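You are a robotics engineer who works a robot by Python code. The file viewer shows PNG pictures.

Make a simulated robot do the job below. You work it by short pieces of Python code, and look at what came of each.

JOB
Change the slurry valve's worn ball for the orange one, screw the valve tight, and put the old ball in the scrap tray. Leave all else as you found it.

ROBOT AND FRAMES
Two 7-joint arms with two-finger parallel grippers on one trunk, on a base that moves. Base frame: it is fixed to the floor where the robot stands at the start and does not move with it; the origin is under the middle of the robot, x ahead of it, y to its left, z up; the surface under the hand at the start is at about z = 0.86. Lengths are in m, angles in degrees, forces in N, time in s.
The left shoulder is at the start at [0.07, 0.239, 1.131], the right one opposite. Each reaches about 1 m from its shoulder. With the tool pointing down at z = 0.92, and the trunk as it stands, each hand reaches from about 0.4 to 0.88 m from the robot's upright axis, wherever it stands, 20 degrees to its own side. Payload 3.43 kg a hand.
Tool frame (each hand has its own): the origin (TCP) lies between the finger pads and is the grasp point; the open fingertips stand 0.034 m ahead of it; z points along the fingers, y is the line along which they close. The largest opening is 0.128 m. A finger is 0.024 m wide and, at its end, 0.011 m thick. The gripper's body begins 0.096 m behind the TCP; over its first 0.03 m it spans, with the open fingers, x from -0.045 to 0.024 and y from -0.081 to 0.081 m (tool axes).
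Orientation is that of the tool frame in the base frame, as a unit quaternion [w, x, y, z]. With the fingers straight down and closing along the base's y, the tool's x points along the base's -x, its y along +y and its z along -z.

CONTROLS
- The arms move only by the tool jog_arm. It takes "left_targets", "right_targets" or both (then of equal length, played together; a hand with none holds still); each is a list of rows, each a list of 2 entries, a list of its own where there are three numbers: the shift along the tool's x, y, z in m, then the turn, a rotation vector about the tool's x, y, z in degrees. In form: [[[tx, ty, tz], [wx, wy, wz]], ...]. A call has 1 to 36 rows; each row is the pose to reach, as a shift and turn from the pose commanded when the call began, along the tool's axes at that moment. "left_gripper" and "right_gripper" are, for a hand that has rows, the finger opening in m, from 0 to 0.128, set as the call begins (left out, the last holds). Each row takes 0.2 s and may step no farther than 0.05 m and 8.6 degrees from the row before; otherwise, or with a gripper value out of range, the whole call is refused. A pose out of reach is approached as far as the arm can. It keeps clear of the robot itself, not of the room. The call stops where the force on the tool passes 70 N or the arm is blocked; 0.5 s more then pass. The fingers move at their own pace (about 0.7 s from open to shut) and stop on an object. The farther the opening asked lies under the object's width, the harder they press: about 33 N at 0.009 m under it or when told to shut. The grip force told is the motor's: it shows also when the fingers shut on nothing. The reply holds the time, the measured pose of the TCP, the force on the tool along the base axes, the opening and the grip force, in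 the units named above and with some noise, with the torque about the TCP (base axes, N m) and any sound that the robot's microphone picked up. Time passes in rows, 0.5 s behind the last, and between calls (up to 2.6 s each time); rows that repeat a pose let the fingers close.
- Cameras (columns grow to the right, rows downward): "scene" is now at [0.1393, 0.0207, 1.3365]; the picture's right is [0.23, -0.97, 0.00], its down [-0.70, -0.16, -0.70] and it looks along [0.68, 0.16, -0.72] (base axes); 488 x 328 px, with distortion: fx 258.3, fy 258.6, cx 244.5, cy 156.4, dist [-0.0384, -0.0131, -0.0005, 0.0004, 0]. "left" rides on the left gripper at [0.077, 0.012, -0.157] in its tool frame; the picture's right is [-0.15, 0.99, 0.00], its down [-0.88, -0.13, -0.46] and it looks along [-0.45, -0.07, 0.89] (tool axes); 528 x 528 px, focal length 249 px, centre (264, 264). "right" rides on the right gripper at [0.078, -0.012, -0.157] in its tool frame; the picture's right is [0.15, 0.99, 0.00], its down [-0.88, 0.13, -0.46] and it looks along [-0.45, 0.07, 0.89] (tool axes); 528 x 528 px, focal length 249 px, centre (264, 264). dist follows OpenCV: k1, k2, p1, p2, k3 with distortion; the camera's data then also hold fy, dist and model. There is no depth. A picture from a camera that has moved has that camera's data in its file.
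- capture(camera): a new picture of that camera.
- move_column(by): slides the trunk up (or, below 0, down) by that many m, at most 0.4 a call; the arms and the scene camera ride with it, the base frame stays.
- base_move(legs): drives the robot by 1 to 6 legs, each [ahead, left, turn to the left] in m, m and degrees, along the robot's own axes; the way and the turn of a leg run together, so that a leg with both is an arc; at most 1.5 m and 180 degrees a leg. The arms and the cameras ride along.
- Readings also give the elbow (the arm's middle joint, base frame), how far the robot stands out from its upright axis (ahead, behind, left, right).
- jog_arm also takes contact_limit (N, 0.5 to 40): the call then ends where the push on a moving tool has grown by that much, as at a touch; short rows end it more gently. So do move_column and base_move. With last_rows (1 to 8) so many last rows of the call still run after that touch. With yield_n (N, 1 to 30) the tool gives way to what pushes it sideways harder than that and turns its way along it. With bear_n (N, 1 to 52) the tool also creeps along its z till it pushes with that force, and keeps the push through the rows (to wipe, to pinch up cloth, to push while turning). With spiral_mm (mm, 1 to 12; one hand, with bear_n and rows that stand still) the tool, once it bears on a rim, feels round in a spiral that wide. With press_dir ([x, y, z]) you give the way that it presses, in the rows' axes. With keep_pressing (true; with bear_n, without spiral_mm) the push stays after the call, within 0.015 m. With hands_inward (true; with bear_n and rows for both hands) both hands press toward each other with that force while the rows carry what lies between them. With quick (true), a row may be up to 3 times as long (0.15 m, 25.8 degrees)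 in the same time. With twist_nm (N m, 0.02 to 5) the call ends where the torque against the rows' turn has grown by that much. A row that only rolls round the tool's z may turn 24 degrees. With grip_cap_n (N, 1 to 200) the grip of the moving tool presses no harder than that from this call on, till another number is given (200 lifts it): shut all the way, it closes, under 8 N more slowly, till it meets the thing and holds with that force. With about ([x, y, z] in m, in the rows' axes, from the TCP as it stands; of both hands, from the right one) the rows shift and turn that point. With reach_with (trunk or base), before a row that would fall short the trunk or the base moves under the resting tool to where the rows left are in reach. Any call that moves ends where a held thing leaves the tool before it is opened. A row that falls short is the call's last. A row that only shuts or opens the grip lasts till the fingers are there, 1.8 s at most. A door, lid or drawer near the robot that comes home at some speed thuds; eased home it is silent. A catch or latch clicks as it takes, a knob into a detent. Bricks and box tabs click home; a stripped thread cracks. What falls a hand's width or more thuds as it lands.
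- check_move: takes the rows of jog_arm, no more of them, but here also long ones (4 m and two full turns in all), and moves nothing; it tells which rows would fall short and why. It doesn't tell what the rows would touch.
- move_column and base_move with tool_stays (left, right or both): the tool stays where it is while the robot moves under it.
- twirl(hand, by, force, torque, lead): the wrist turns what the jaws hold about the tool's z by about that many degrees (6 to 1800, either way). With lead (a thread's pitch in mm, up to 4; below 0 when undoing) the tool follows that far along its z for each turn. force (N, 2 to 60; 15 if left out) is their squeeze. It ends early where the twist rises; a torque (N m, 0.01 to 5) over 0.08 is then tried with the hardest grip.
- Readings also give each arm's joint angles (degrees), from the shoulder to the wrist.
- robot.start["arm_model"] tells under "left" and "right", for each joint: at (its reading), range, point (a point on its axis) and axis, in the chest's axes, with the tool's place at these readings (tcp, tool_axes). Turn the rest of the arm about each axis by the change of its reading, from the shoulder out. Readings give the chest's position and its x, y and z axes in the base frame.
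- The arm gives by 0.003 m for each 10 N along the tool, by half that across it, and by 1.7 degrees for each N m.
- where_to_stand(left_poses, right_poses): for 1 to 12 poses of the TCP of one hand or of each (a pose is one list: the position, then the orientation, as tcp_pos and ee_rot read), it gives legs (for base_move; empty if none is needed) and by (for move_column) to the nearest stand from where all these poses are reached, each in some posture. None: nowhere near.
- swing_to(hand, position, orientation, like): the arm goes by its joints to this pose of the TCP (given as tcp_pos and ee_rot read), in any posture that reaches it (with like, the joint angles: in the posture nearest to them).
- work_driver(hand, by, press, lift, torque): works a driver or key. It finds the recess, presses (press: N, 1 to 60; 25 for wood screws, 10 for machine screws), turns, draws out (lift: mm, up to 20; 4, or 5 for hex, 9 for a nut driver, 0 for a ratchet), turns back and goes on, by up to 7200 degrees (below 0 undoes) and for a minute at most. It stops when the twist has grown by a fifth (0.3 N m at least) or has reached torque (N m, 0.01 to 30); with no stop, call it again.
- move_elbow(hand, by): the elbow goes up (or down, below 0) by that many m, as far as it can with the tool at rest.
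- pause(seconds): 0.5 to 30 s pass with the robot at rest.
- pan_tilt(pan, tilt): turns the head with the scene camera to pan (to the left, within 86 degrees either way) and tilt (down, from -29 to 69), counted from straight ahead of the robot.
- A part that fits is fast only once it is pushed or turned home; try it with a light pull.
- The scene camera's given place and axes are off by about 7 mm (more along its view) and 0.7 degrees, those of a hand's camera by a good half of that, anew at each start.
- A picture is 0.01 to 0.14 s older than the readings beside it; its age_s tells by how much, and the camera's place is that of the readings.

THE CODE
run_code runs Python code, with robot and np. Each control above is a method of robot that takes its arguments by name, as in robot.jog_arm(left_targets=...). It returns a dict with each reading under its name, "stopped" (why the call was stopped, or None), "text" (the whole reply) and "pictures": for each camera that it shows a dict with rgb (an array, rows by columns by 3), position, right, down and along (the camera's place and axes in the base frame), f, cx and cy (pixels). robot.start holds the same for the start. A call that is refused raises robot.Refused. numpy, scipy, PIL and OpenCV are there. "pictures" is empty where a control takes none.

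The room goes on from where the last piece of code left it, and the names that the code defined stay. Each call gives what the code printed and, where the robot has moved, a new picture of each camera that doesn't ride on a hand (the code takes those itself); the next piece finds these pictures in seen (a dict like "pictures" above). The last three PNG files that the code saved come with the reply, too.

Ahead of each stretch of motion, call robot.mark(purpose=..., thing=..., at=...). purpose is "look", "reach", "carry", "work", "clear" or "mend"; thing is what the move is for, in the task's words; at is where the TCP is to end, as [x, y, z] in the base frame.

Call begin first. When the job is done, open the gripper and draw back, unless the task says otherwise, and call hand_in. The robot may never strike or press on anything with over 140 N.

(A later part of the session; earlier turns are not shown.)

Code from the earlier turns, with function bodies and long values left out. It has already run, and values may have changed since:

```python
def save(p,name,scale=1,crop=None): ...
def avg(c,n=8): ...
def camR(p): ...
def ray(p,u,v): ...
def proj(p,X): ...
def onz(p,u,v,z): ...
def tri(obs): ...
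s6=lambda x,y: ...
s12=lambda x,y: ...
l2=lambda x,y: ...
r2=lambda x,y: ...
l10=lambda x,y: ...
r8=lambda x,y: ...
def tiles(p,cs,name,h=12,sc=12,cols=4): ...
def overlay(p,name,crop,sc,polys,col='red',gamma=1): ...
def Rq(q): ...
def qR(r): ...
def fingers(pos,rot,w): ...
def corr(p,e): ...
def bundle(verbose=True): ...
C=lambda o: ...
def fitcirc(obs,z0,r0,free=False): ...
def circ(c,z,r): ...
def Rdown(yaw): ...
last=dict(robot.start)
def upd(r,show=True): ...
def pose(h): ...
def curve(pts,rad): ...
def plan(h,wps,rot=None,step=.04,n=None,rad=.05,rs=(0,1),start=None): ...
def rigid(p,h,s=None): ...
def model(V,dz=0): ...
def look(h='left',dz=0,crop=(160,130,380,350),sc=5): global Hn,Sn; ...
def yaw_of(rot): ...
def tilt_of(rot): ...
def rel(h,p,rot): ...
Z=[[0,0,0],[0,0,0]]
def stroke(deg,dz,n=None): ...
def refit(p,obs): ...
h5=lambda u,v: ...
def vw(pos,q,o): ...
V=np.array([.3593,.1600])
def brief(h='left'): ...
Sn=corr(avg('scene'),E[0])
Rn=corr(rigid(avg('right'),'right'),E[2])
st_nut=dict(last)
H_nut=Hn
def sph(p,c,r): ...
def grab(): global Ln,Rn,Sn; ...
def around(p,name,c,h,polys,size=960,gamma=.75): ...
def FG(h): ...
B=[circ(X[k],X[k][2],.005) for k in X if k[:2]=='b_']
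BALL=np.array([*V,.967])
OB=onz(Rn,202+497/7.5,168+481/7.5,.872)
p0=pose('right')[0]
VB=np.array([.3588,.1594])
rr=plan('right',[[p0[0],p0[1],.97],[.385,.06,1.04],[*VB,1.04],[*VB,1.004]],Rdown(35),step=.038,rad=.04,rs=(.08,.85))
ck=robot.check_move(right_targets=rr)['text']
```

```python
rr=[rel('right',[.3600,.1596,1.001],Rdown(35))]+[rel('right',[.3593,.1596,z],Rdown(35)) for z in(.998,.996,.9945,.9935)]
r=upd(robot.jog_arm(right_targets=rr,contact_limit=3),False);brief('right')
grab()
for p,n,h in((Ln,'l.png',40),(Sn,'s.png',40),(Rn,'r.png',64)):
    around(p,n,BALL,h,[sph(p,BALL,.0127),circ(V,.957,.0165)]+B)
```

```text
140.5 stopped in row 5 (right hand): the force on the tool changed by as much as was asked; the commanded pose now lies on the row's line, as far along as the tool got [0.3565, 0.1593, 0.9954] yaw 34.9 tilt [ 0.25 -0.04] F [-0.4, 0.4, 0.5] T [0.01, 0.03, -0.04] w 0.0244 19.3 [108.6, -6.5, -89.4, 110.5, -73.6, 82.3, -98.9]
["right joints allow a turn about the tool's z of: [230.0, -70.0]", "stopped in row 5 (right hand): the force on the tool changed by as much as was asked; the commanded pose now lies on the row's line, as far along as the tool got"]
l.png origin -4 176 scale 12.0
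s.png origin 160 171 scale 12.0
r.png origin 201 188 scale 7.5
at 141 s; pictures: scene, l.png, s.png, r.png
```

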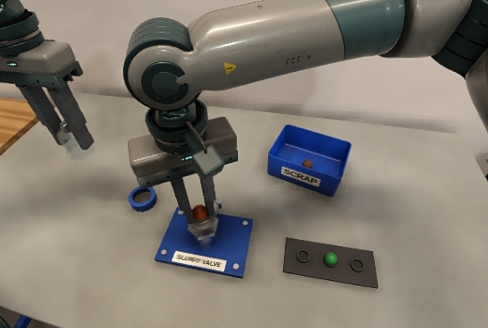

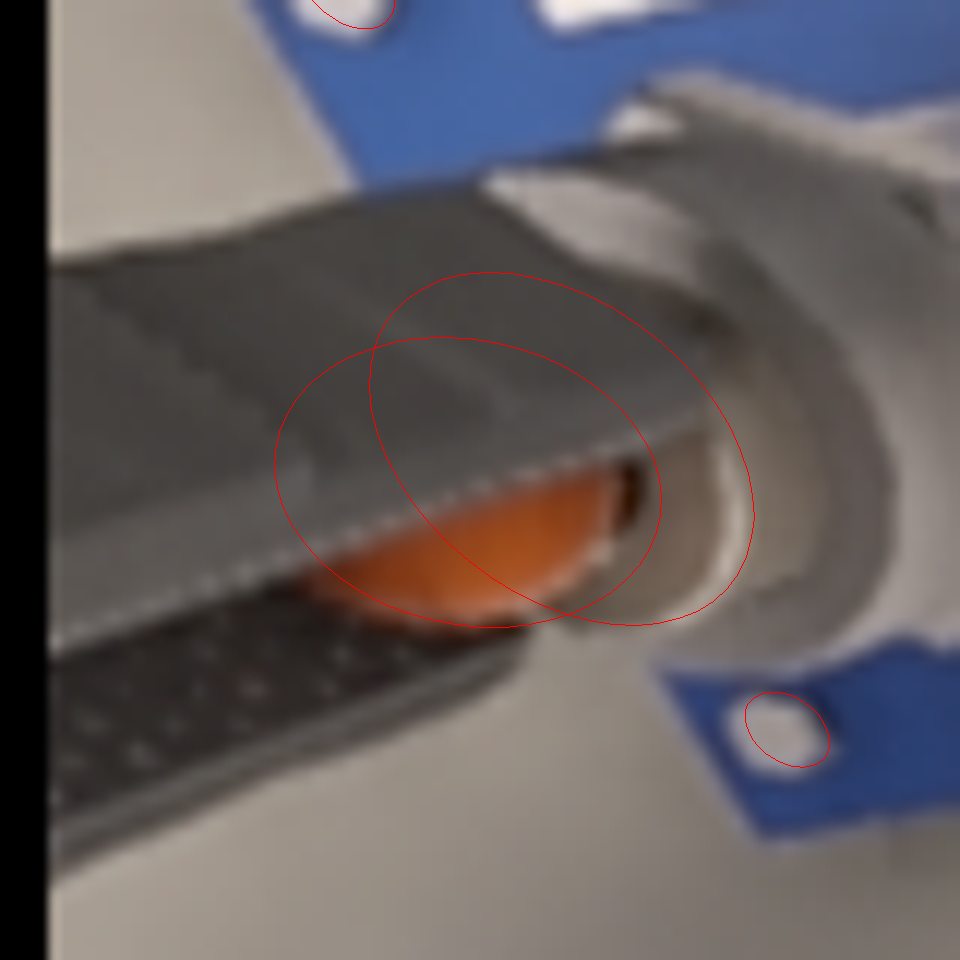

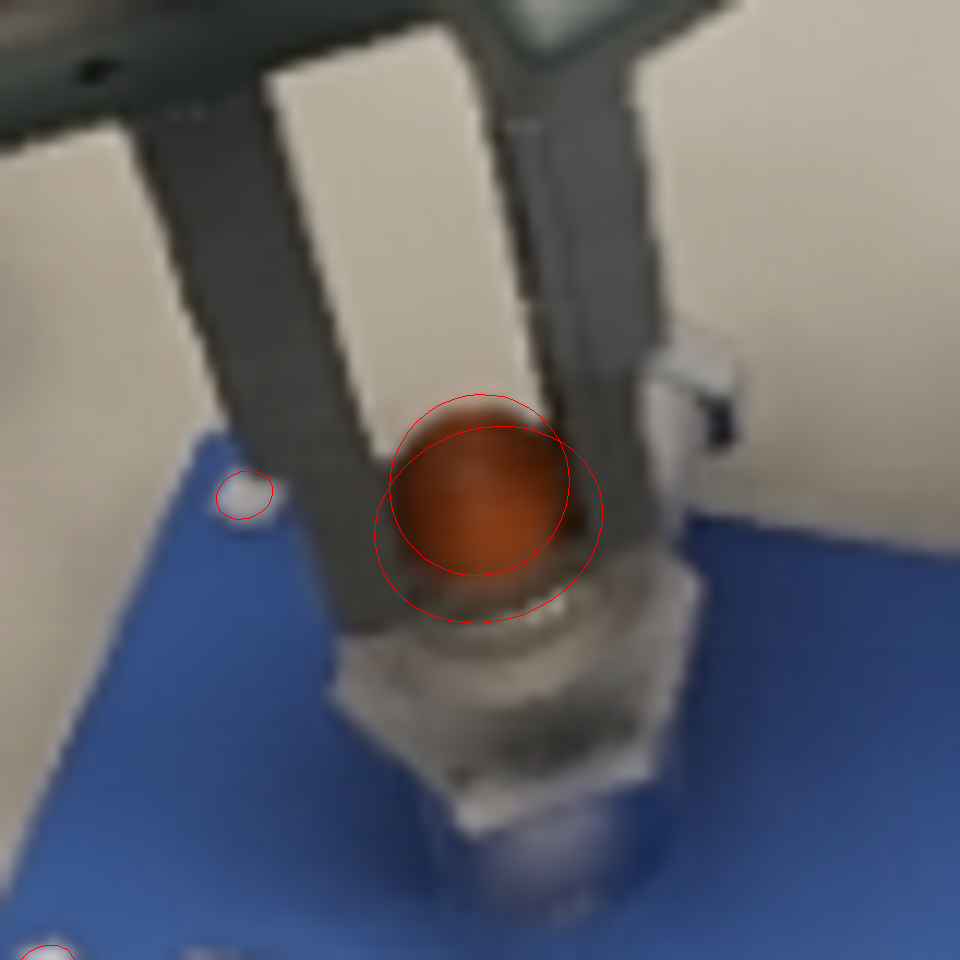

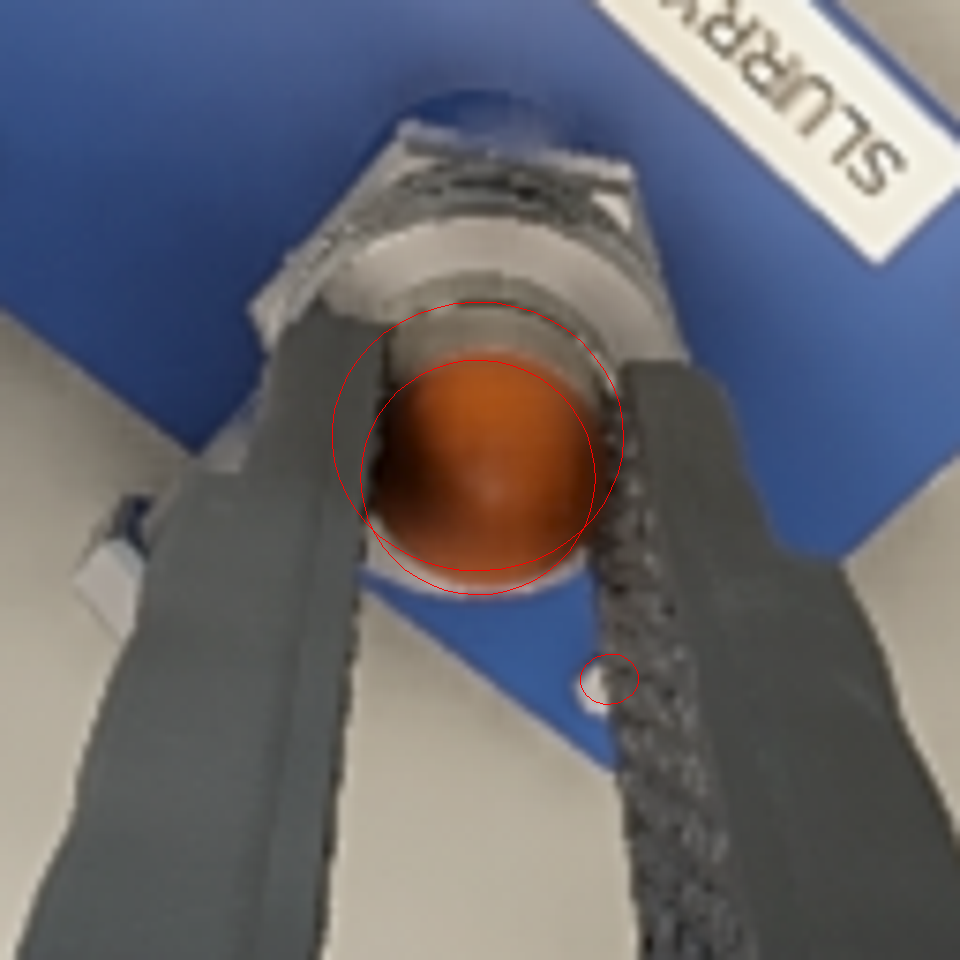

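```python
RPARK=[.45,-.17,1.10]
robot.mark(purpose='clear',thing="orange ball",at=RPARK)
r=upd(robot.jog_arm(right_targets=[Z],right_gripper=.05),False);brief('right')
grab()
for p,n,h in((Sn,'s.png',40),(Rn,'r.png',64)):
    around(p,n,BALL,h,[sph(p,BALL,.0127),circ(V,.957,.0165)]+B)
p0=pose('right')[0]
rr=plan('right',[[p0[0],p0[1],1.065],RPARK],Rdown(10),step=.042,rad=.035,rs=(.12,1))
lr=[Z]*3+plan('left',[[.3593,.1603,1.075],[.3593,.1603,1.045]],Rdown(20),n=len(rr)-2,rad=.025,rs=(0,.85));rr+=[rr[-1]]
print(len(rr),len(lr),robot.check_move(left_targets=lr,right_targets=rr)['text'])
```

```text
141.4 None [0.356, 0.1597, 0.9957] yaw 34.9 tilt [ 0.14 -0.07] F [0.2, -0.1, 0.3] T [0.02, 0.03, -0.02] w 0.0502 0.1 [108.6, -6.6, -89.4, 110.4, -73.5, 82.3, -98.9]
['left_mean force: [0.21, 0.03, -0.49]', 'right_mean force: [0.0, -0.06, 0.04]', "right joints allow a turn about the tool's z of: [230.0, -70.0]"]
s.png origin 160 171 scale 12.0
r.png origin 200 188 scale 7.5
14 14 every row is in reach
at 141 s; pictures: scene, s.png, r.png
```

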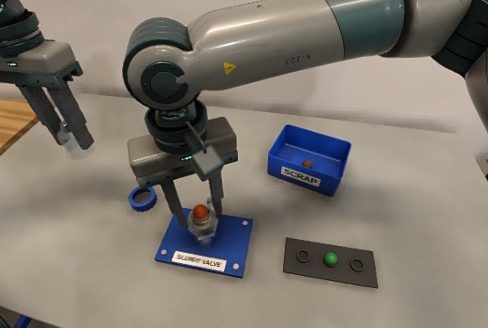

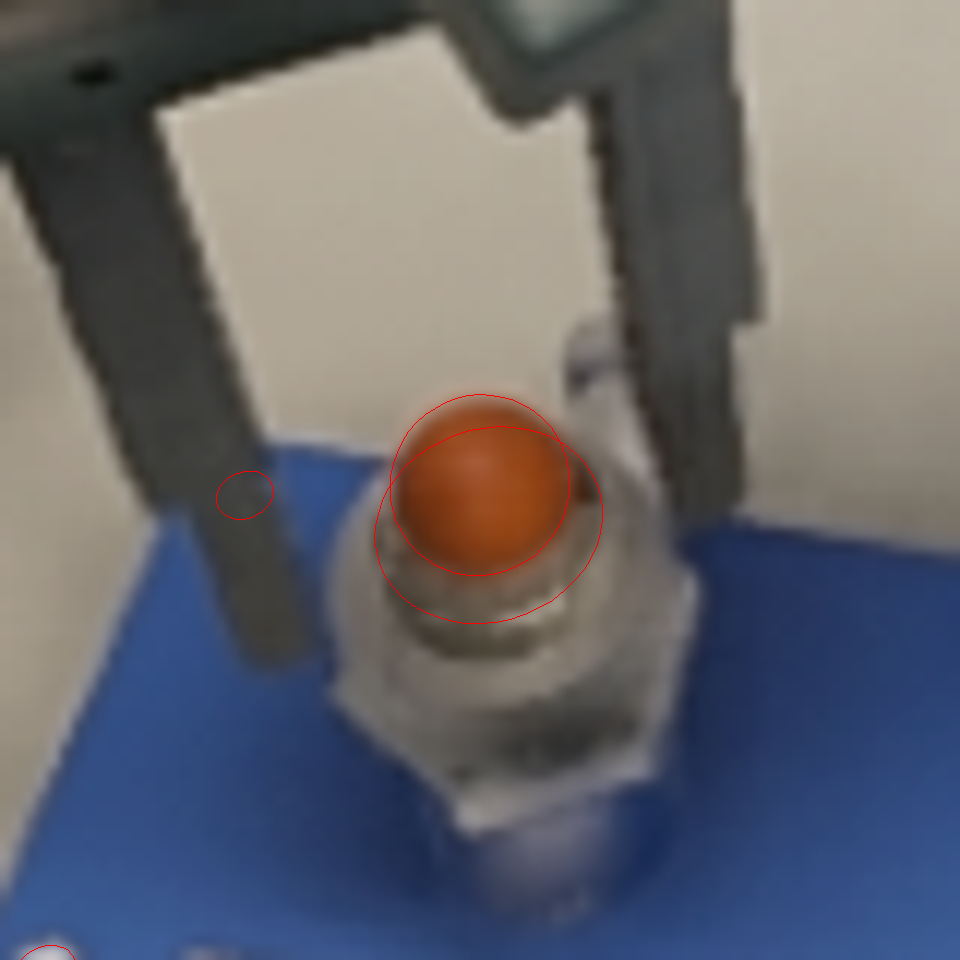

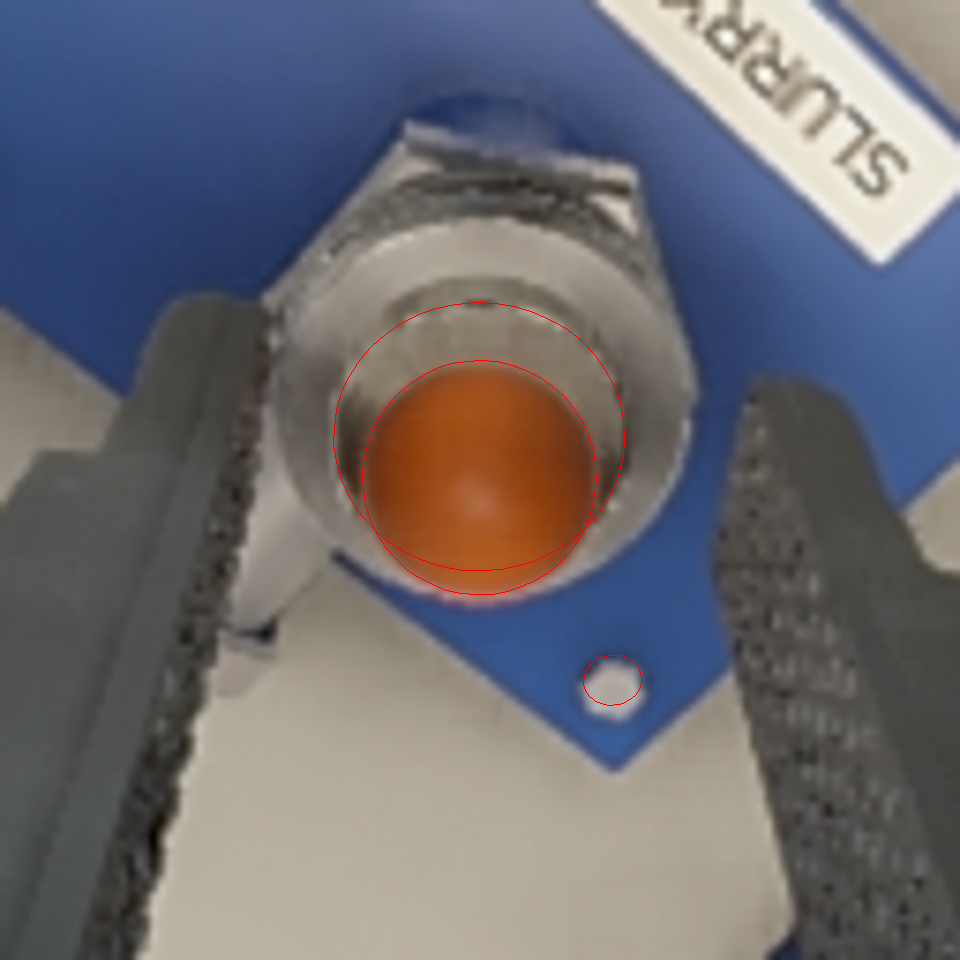

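```python
RPARK=[.46,-.15,1.09]
rr=plan('right',[[p0[0],p0[1],1.065],RPARK],None,step=.042,rad=.035)
lr=[Z]*4+plan('left',[[.3593,.1603,1.075],[.3593,.1603,1.04]],Rdown(20),n=len(rr)-2,rad=.025,rs=(0,.85));rr+=[rr[-1]]*2
pl,rl=pose('left');pr,rr_=pose('right')
print([round(np.linalg.norm((pl+rl.apply(a[0])-pr-rr_.apply(b[0]))[:2]),2) for a,b in zip(lr,rr)])
ck=robot.check_move(left_targets=lr,right_targets=rr)['text'];print(ck)
robot.mark(purpose='carry',thing="slurry valve's dome",at=[.3593,.1603,1.0])
if ck.startswith('every'):
    r=upd(robot.jog_arm(left_targets=lr,right_targets=rr),False);brief();brief('right')
grab()
def dome(dz,c=V):return [circ(c,.948+dz,.0235),circ(c,1.013+dz,.0075)]
for p,n,h in((Ln,'l.png',80),(Sn,'s.png',48),(Rn,'r.png',48)):
    around(p,n,BALL+[0,0,.02],h,dome(last['left_tcp_pos'][2]-1.0003)+[circ(V,.948,.0245),circ(V,.957,.0165)]+B)
```

```text
[np.float64(0.25), np.float64(0.25), np.float64(0.25), np.float64(0.28), np.float64(0.3), np.float64(0.32), np.float64(0.33), np.float64(0.34), np.float64(0.35), np.float64(0.35), np.float64(0.35), np.float64(0.34), np.float64(0.33), np.float64(0.33), np.float64(0.33)]
every row is in reach
145.6 None [0.3586, 0.1602, 1.0404] yaw 20.0 tilt [0. 0.] F [0.1, 0.4, -0.1] T [0.04, 0.03, 0.01] w 0.0396 22.3 [-40.9, 142.9, 63.4, 141.2, 120.2, -66.5, 108.6]
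["left joints allow a turn about the tool's z of: [290.0, -70.0]", "right joints allow a turn about the tool's z of: [330.0, -50.0]"]
145.6 None [0.4581, -0.1508, 1.0896] yaw 34.9 tilt [ 0.25 -0.04] F [-0.2, 0.2, -0.3] T [0.02, -0.02, 0.0] w 0.0502 0.1 [110.1, 38.1, -81.6, 121.5, -65.8, 98.9, -128.5]
["left joints allow a turn about the tool's z of: [290.0, -70.0]", "right joints allow a turn about the tool's z of: [330.0, -50.0]"]
l.png origin 184 159 scale 6.0
s.png origin 149 157 scale 10.0
r.png origin 437 276 scale 10.0
at 146 s; pictures: scene, l.png, s.png, r.png
```

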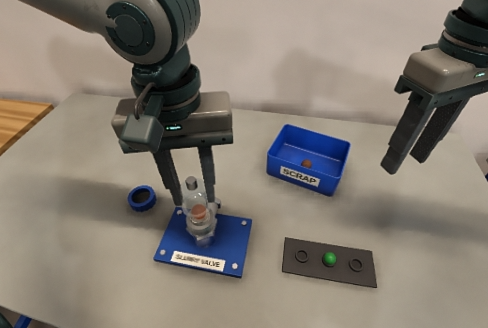

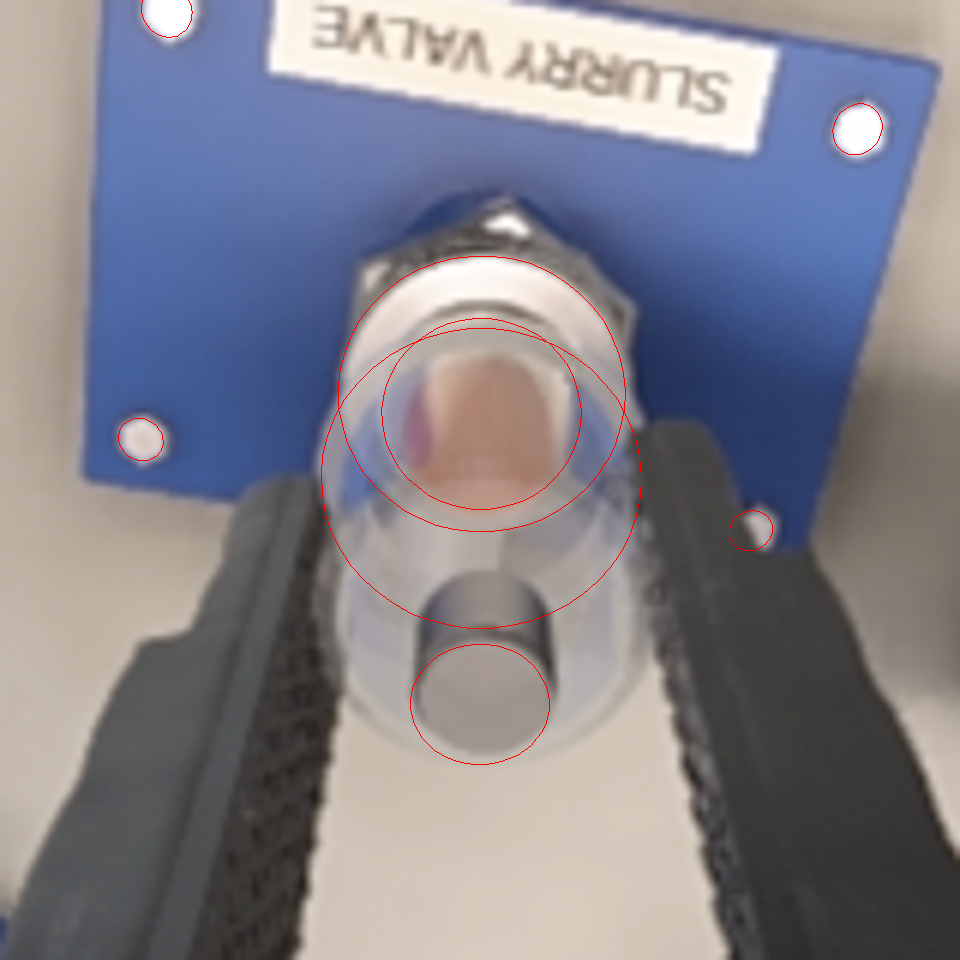

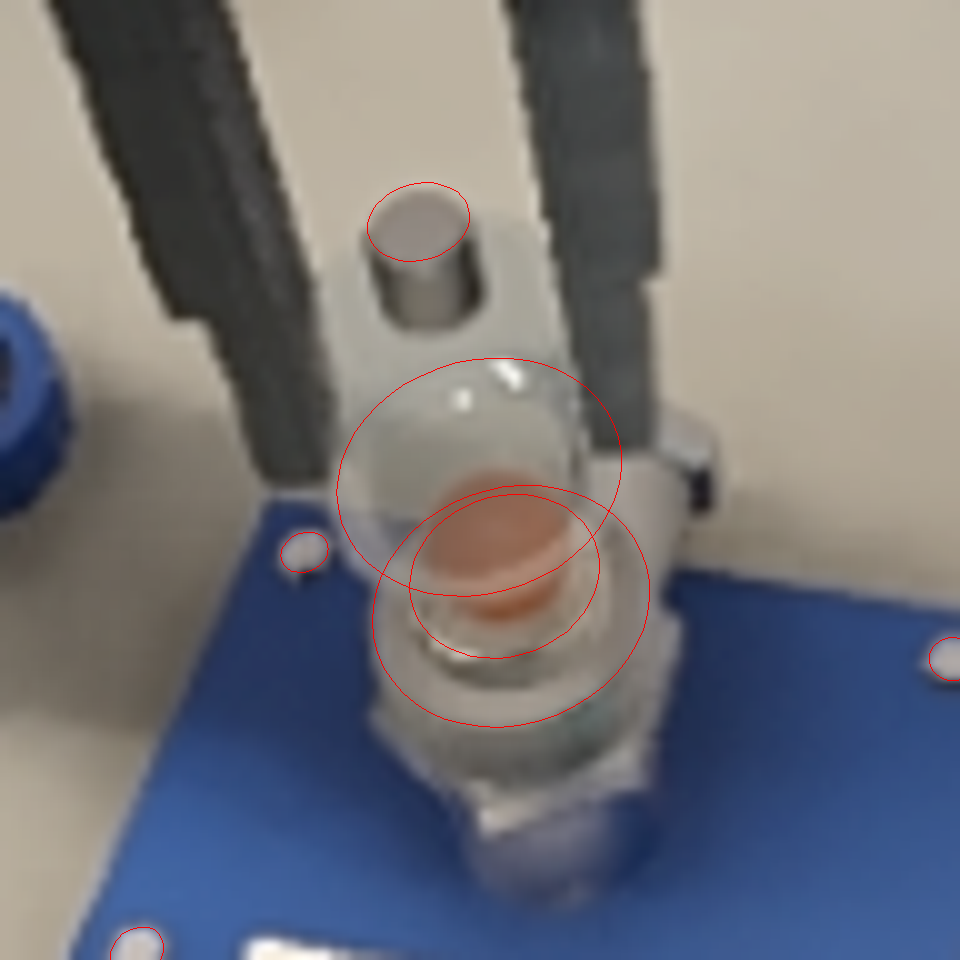

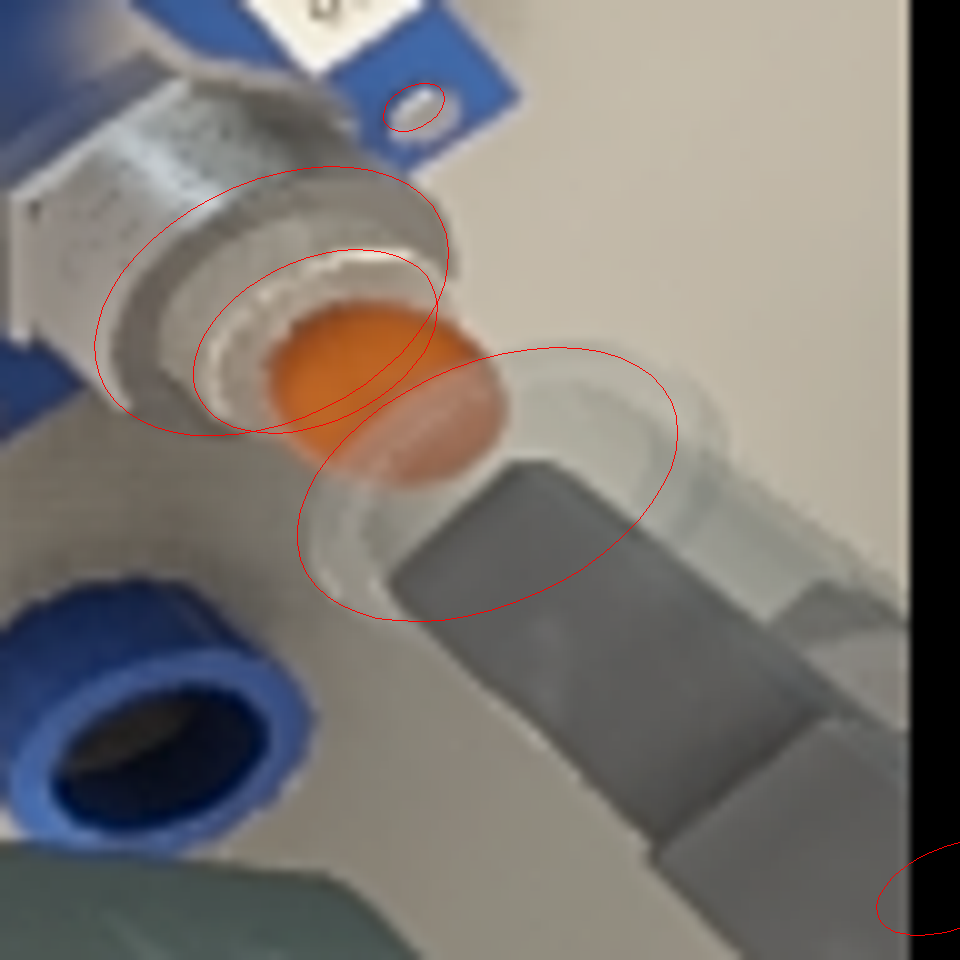

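```python
lr=[rel('left',[.3590,.1602,z],Rdown(19.9)) for z in(1.032,1.022,1.014,1.011,1.008,1.005,1.002,1.000,.998)]
r=upd(robot.jog_arm(left_targets=lr,contact_limit=3.5),False);brief()
grab()
for p,n,h in((Ln,'l.png',80),(Sn,'s.png',48),(Rn,'r.png',48)):
    around(p,n,BALL,h,dome(last['left_tcp_pos'][2]-1.0003)[1:]+[circ(V,.948,.0245)]+B)
```

```text
148.4 stopped in row 9 (left hand): the force on the tool changed by as much as was asked; the commanded pose now lies on the row's line, as far along as the tool got [0.3598, 0.1609, 1.0003] yaw 20.0 tilt [0. 0.] F [0.3, 0.9, 0.4] T [-0.02, -0.01, 0.01] w 0.0396 22.0 [-45.0, 144.3, 60.3, 143.8, 112.6, -62.7, 113.1]
["left joints allow a turn about the tool's z of: [290.0, -60.0]", "stopped in row 9 (left hand): the force on the tool changed by as much as was asked; the commanded pose now lies on the row's line, as far along as the tool got"]
l.png origin 184 167 scale 6.0
s.png origin 151 163 scale 10.0
r.png origin 425 267 scale 10.0
at 148 s; pictures: scene, l.png, s.png, r.png
```

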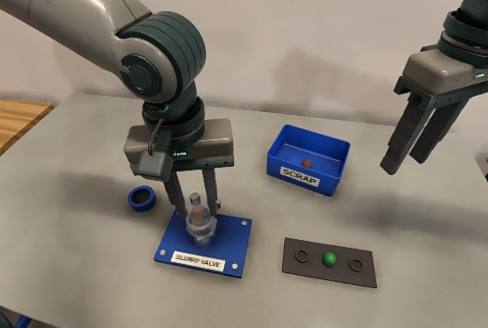

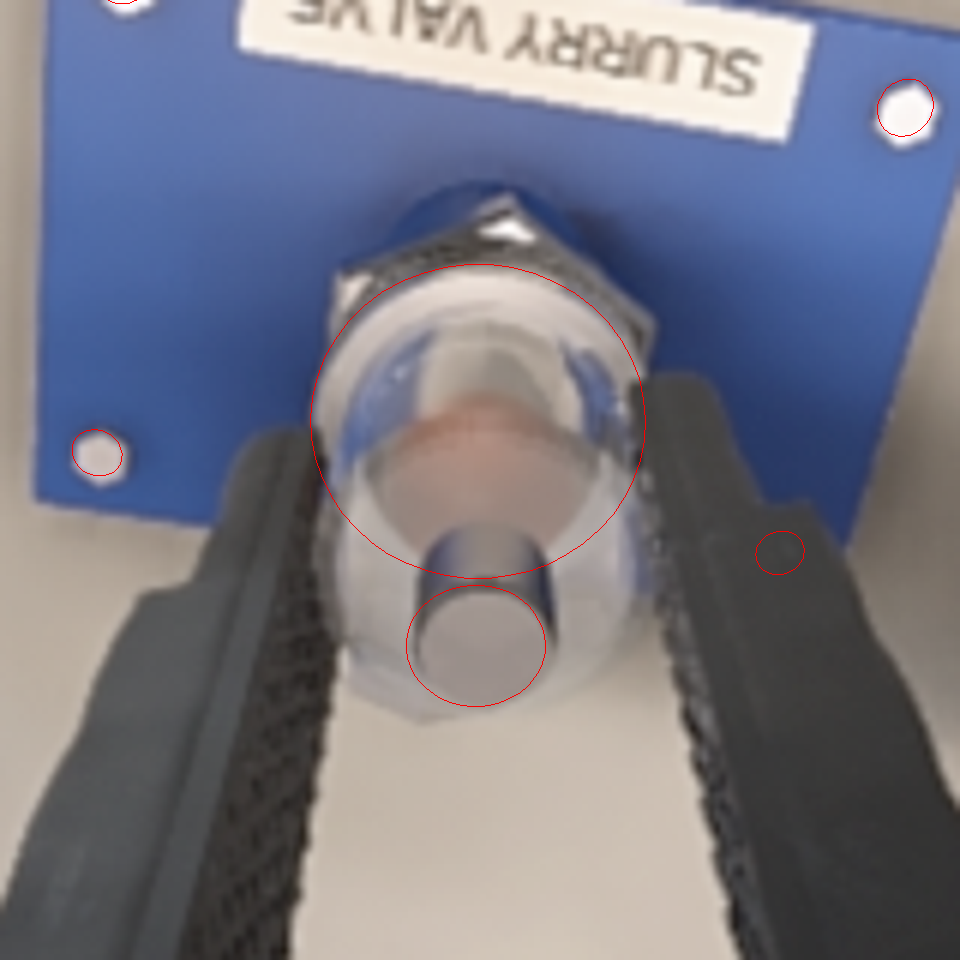

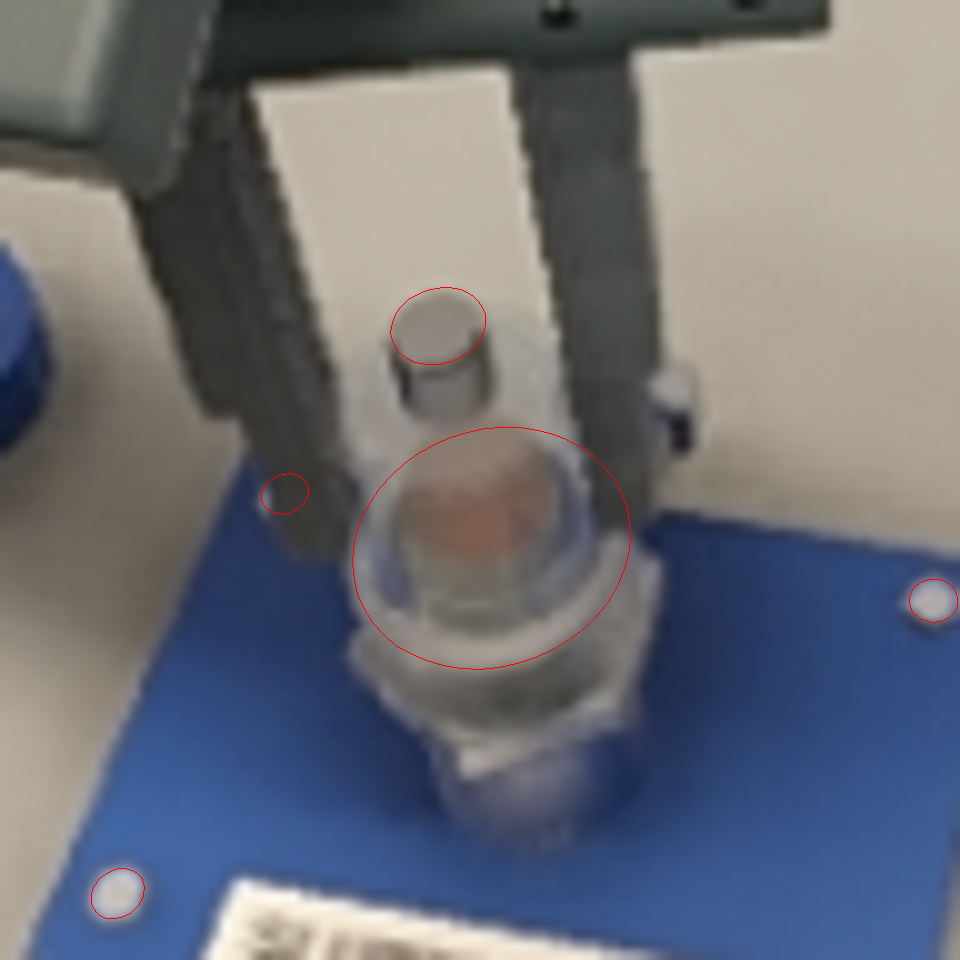

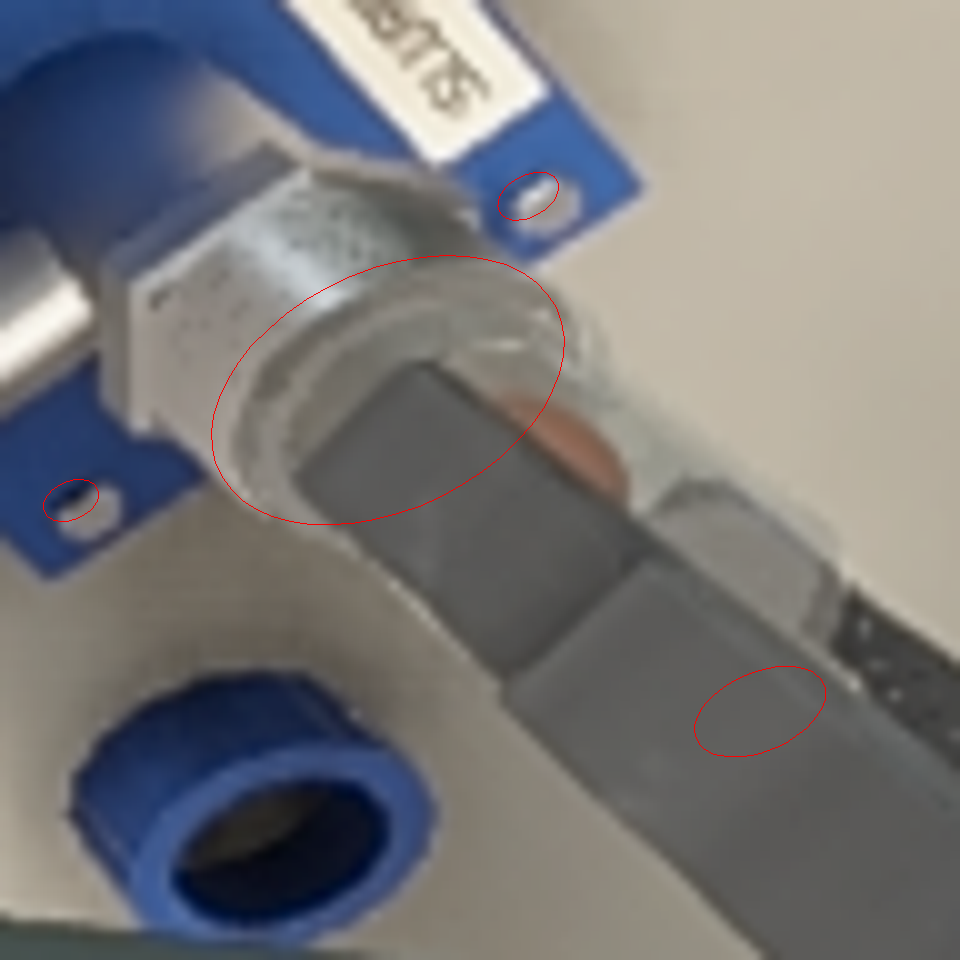

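```python
NUT=np.array(st_nut['left_tcp_pos'][:2])
for p,n,h in((Ln,'l.png',40),(Sn,'s.png',30)):
    around(p,n,[*NUT,.882],h,[circ(NUT,.882,.0285),circ(NUT,.882,.0207),circ(NUT,.859,.0285)],size=720)
around(H_nut,'h.png',[*NUT,.882],60,[circ(NUT,.8835,.0285),circ(NUT,.8835,.0207)],size=720)
```

```text
l.png origin 347 250 scale 9.0
s.png origin 110 164 scale 12.0
h.png origin 205 200 scale 6.0
at 148 s; pictures: l.png, s.png, h.png
```

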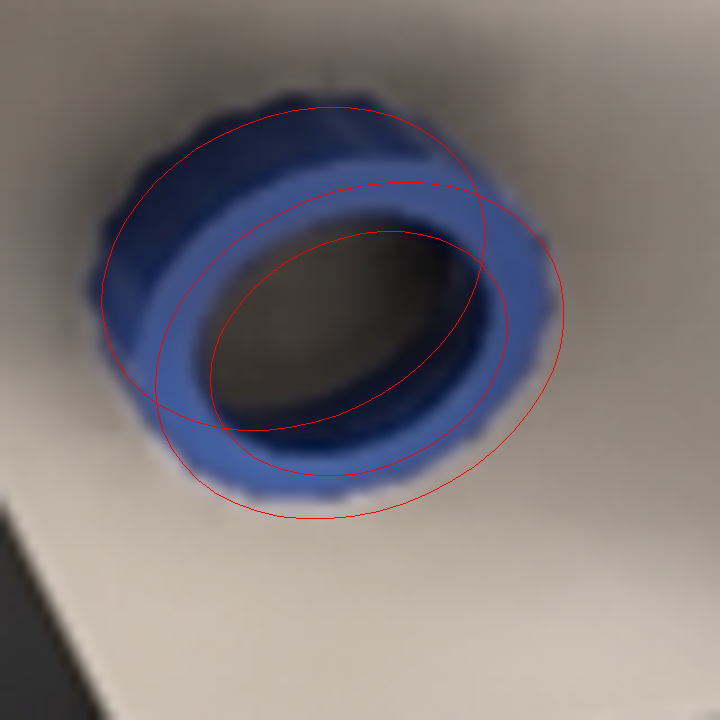

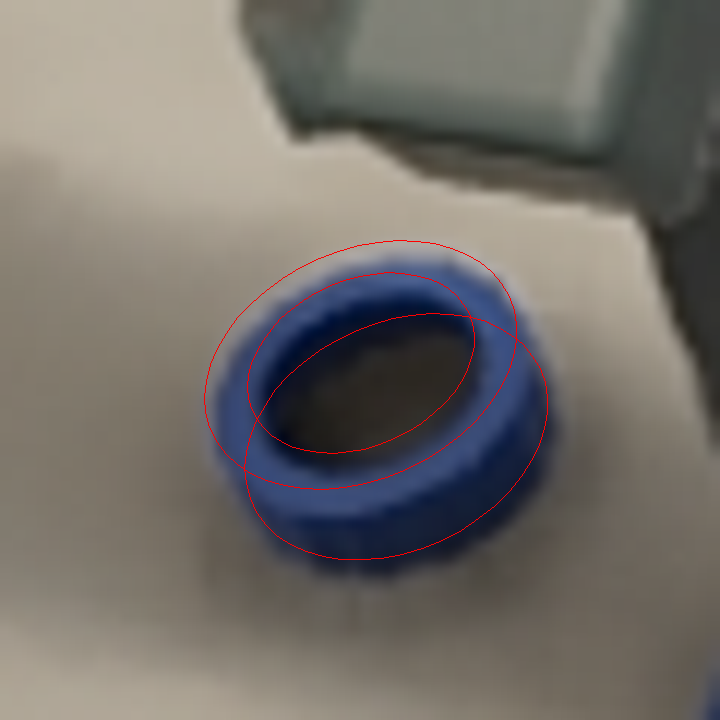

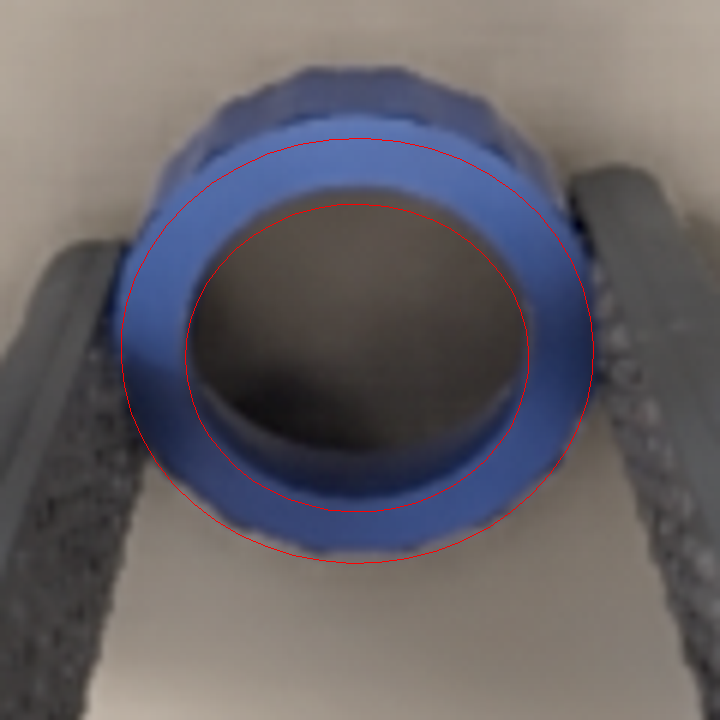

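```python
NUT=np.array([.4197,.3325])
robot.mark(purpose='reach',thing="slurry valve's nut",at=[.4197,.3325,.896])
p0=pose('left')[0]
rows=[Z]+plan('left',[[p0[0],p0[1],1.085],[*NUT,1.06],[*NUT,.8965]],Rdown(40),step=.04,rad=.04,rs=(.12,.8))
ck=robot.check_move(left_targets=rows)['text'];print(len(rows),ck)
if ck.startswith('every'):
    r=upd(robot.jog_arm(left_targets=rows,left_gripper=.076),False);brief()
grab()
tp=pose('left')[0]
around(Ln,'l.png',[*NUT,.882],80,[circ(tp,.882,.0285),circ(tp,.882,.0207)]+FG('left'))
for p,n,h in((Sn,'s.png',40),(Rn,'r.png',48)):
    around(p,n,BALL,h,dome(0)[1:]+[circ(V,.948,.0245)]+B)
```

```text
15 every row is in reach
152.2 None [0.4196, 0.3323, 0.8965] yaw 39.8 tilt [-0.4  0.1] F [0.0, 0.3, 1.2] T [0.0, -0.03, 0.0] w 0.0762 0.0 [-50.6, 119.2, 40.8, 135.8, 93.5, -67.9, 106.1]
["left joints allow a turn about the tool's z of: [270.0, -60.0]"]
l.png origin 185 178 scale 6.0
s.png origin 159 172 scale 12.0
r.png origin 426 267 scale 10.0
at 152 s; pictures: scene, l.png, s.png, r.png
```

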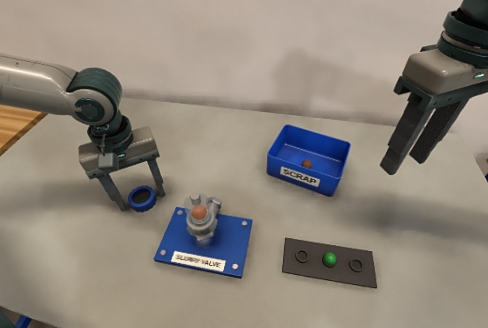

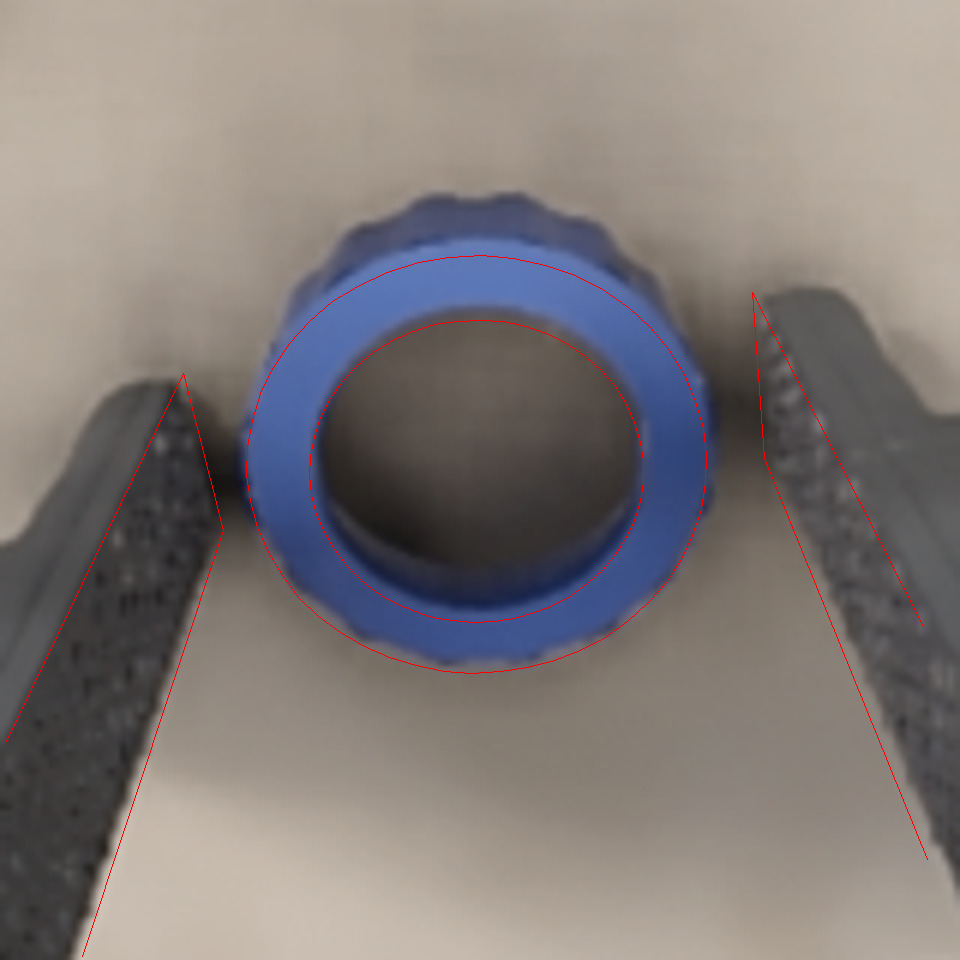

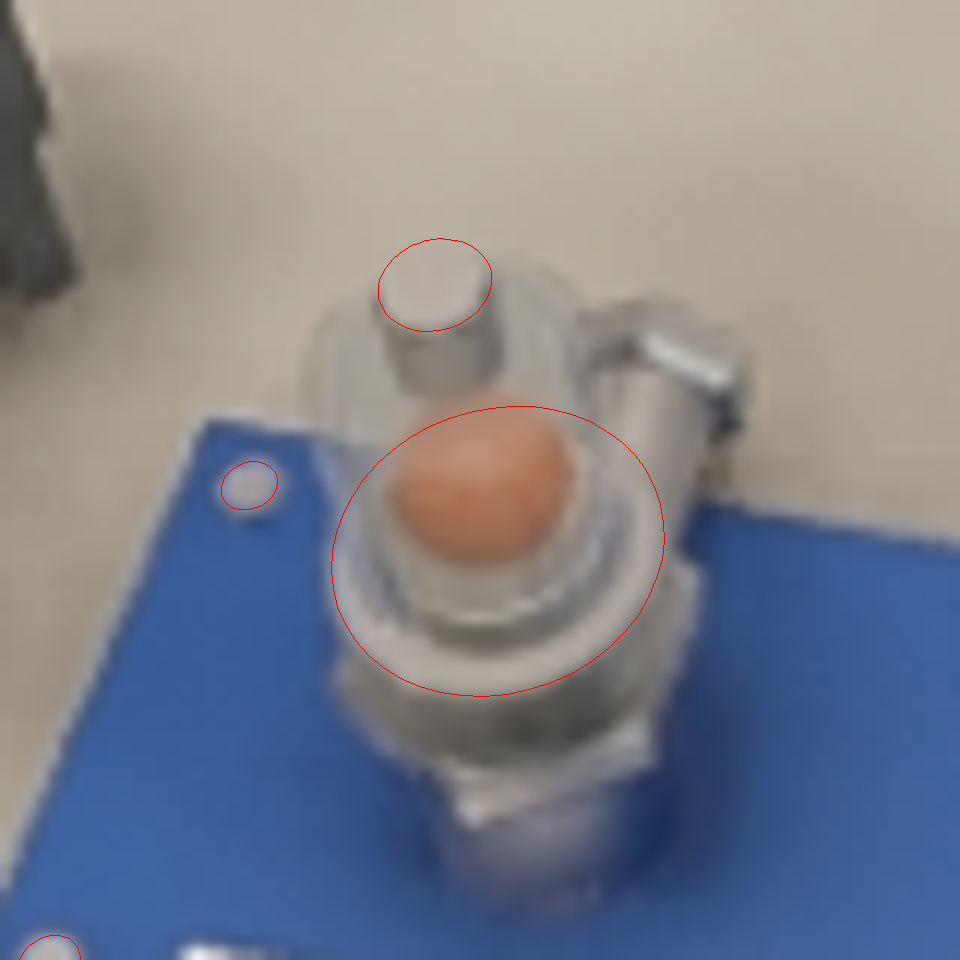

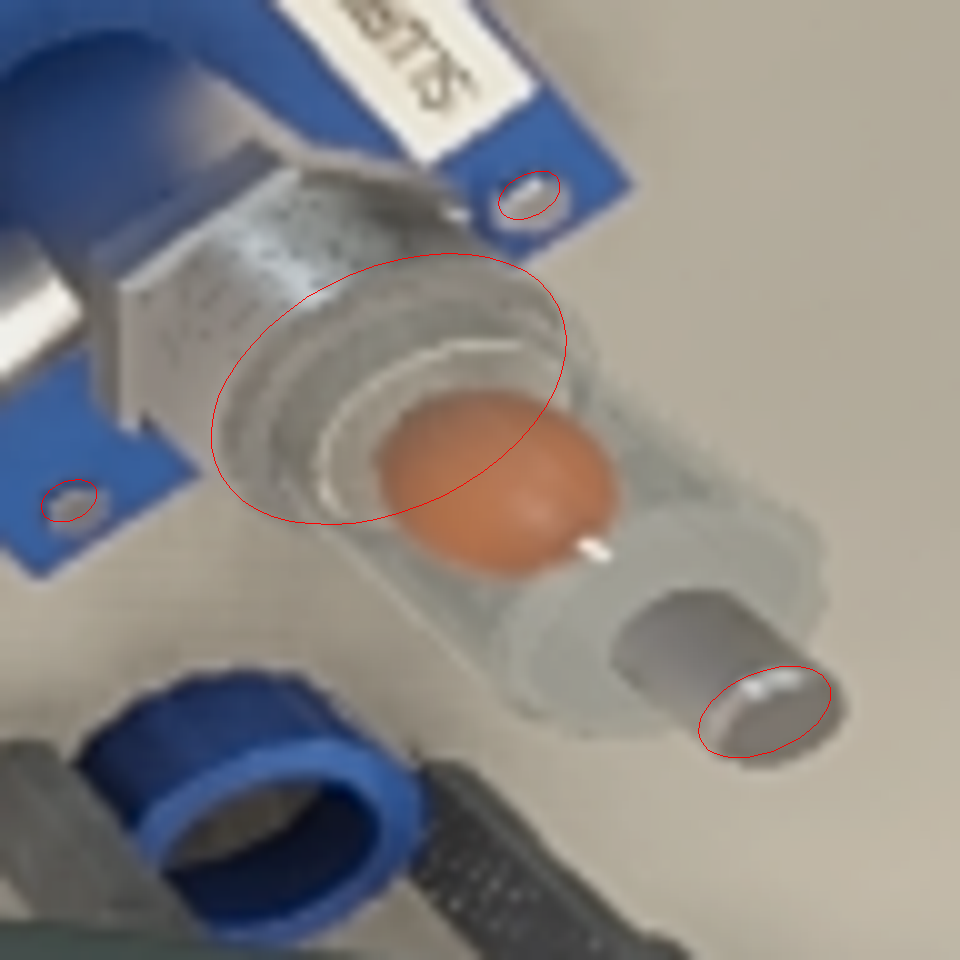

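```python
r=upd(robot.jog_arm(left_targets=[Z],left_gripper=0,grip_cap_n=200),False);brief()
st_n2=dict(last)
robot.mark(purpose='carry',thing="slurry valve's nut",at=[.3605,.161,.981])
p0=pose('left')[0];VN=V+[.0011,.0013]
rows=plan('left',[[p0[0],p0[1],1.075],[*VN,1.09],[*VN,1.043]],Rdown(50),step=.035,rad=.03,rs=(.12,.8))
ck=robot.check_move(left_targets=rows)['text'];print(len(rows),ck)
if ck.startswith('every') and .054<last['left_width']<.061:
    r=upd(robot.jog_arm(left_targets=rows),False);brief()
grab()
def nutm(z,c=V):return [circ(c,z,.0285),circ(c,z,.0207),circ(c,z-.023,.0285)]
zt=last['left_tcp_pos'][2]-.0145
for p,n,h in((Ln,'l.png',80),(Sn,'s.png',48),(Rn,'r.png',48)):
    around(p,n,BALL+[0,0,.02],h,dome(0)[1:]+nutm(zt)+B)
```

```text
153.1 None [0.4196, 0.3321, 0.8969] yaw 39.6 tilt [-0.15  0.07] F [-0.1, -0.8, 0.2] T [-0.02, -0.02, -0.03] w 0.0573 33.1 [-50.5, 119.2, 40.7, 135.9, 93.4, -67.9, 106.2]
['left_mean force: [-0.25, -0.12, 0.18]', 'right_mean force: [-0.06, 0.01, 0.06]', "left joints allow a turn about the tool's z of: [270.0, -60.0]"]
15 every row is in reach
156.6 None [0.3609, 0.1598, 1.0431] yaw 50.2 tilt [ 0.15 -0.06] F [0.3, 0.1, -0.3] T [0.0, -0.02, 0.02] w 0.057 33.5 [-40.5, 142.8, 63.1, 140.8, 120.6, -66.7, 137.9]
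["left joints allow a turn about the tool's z of: [320.0, -40.0]"]
l.png origin 186 157 scale 6.0
s.png origin 149 157 scale 10.0
r.png origin 438 276 scale 10.0
at 157 s; pictures: scene, l.png, s.png, r.png
```

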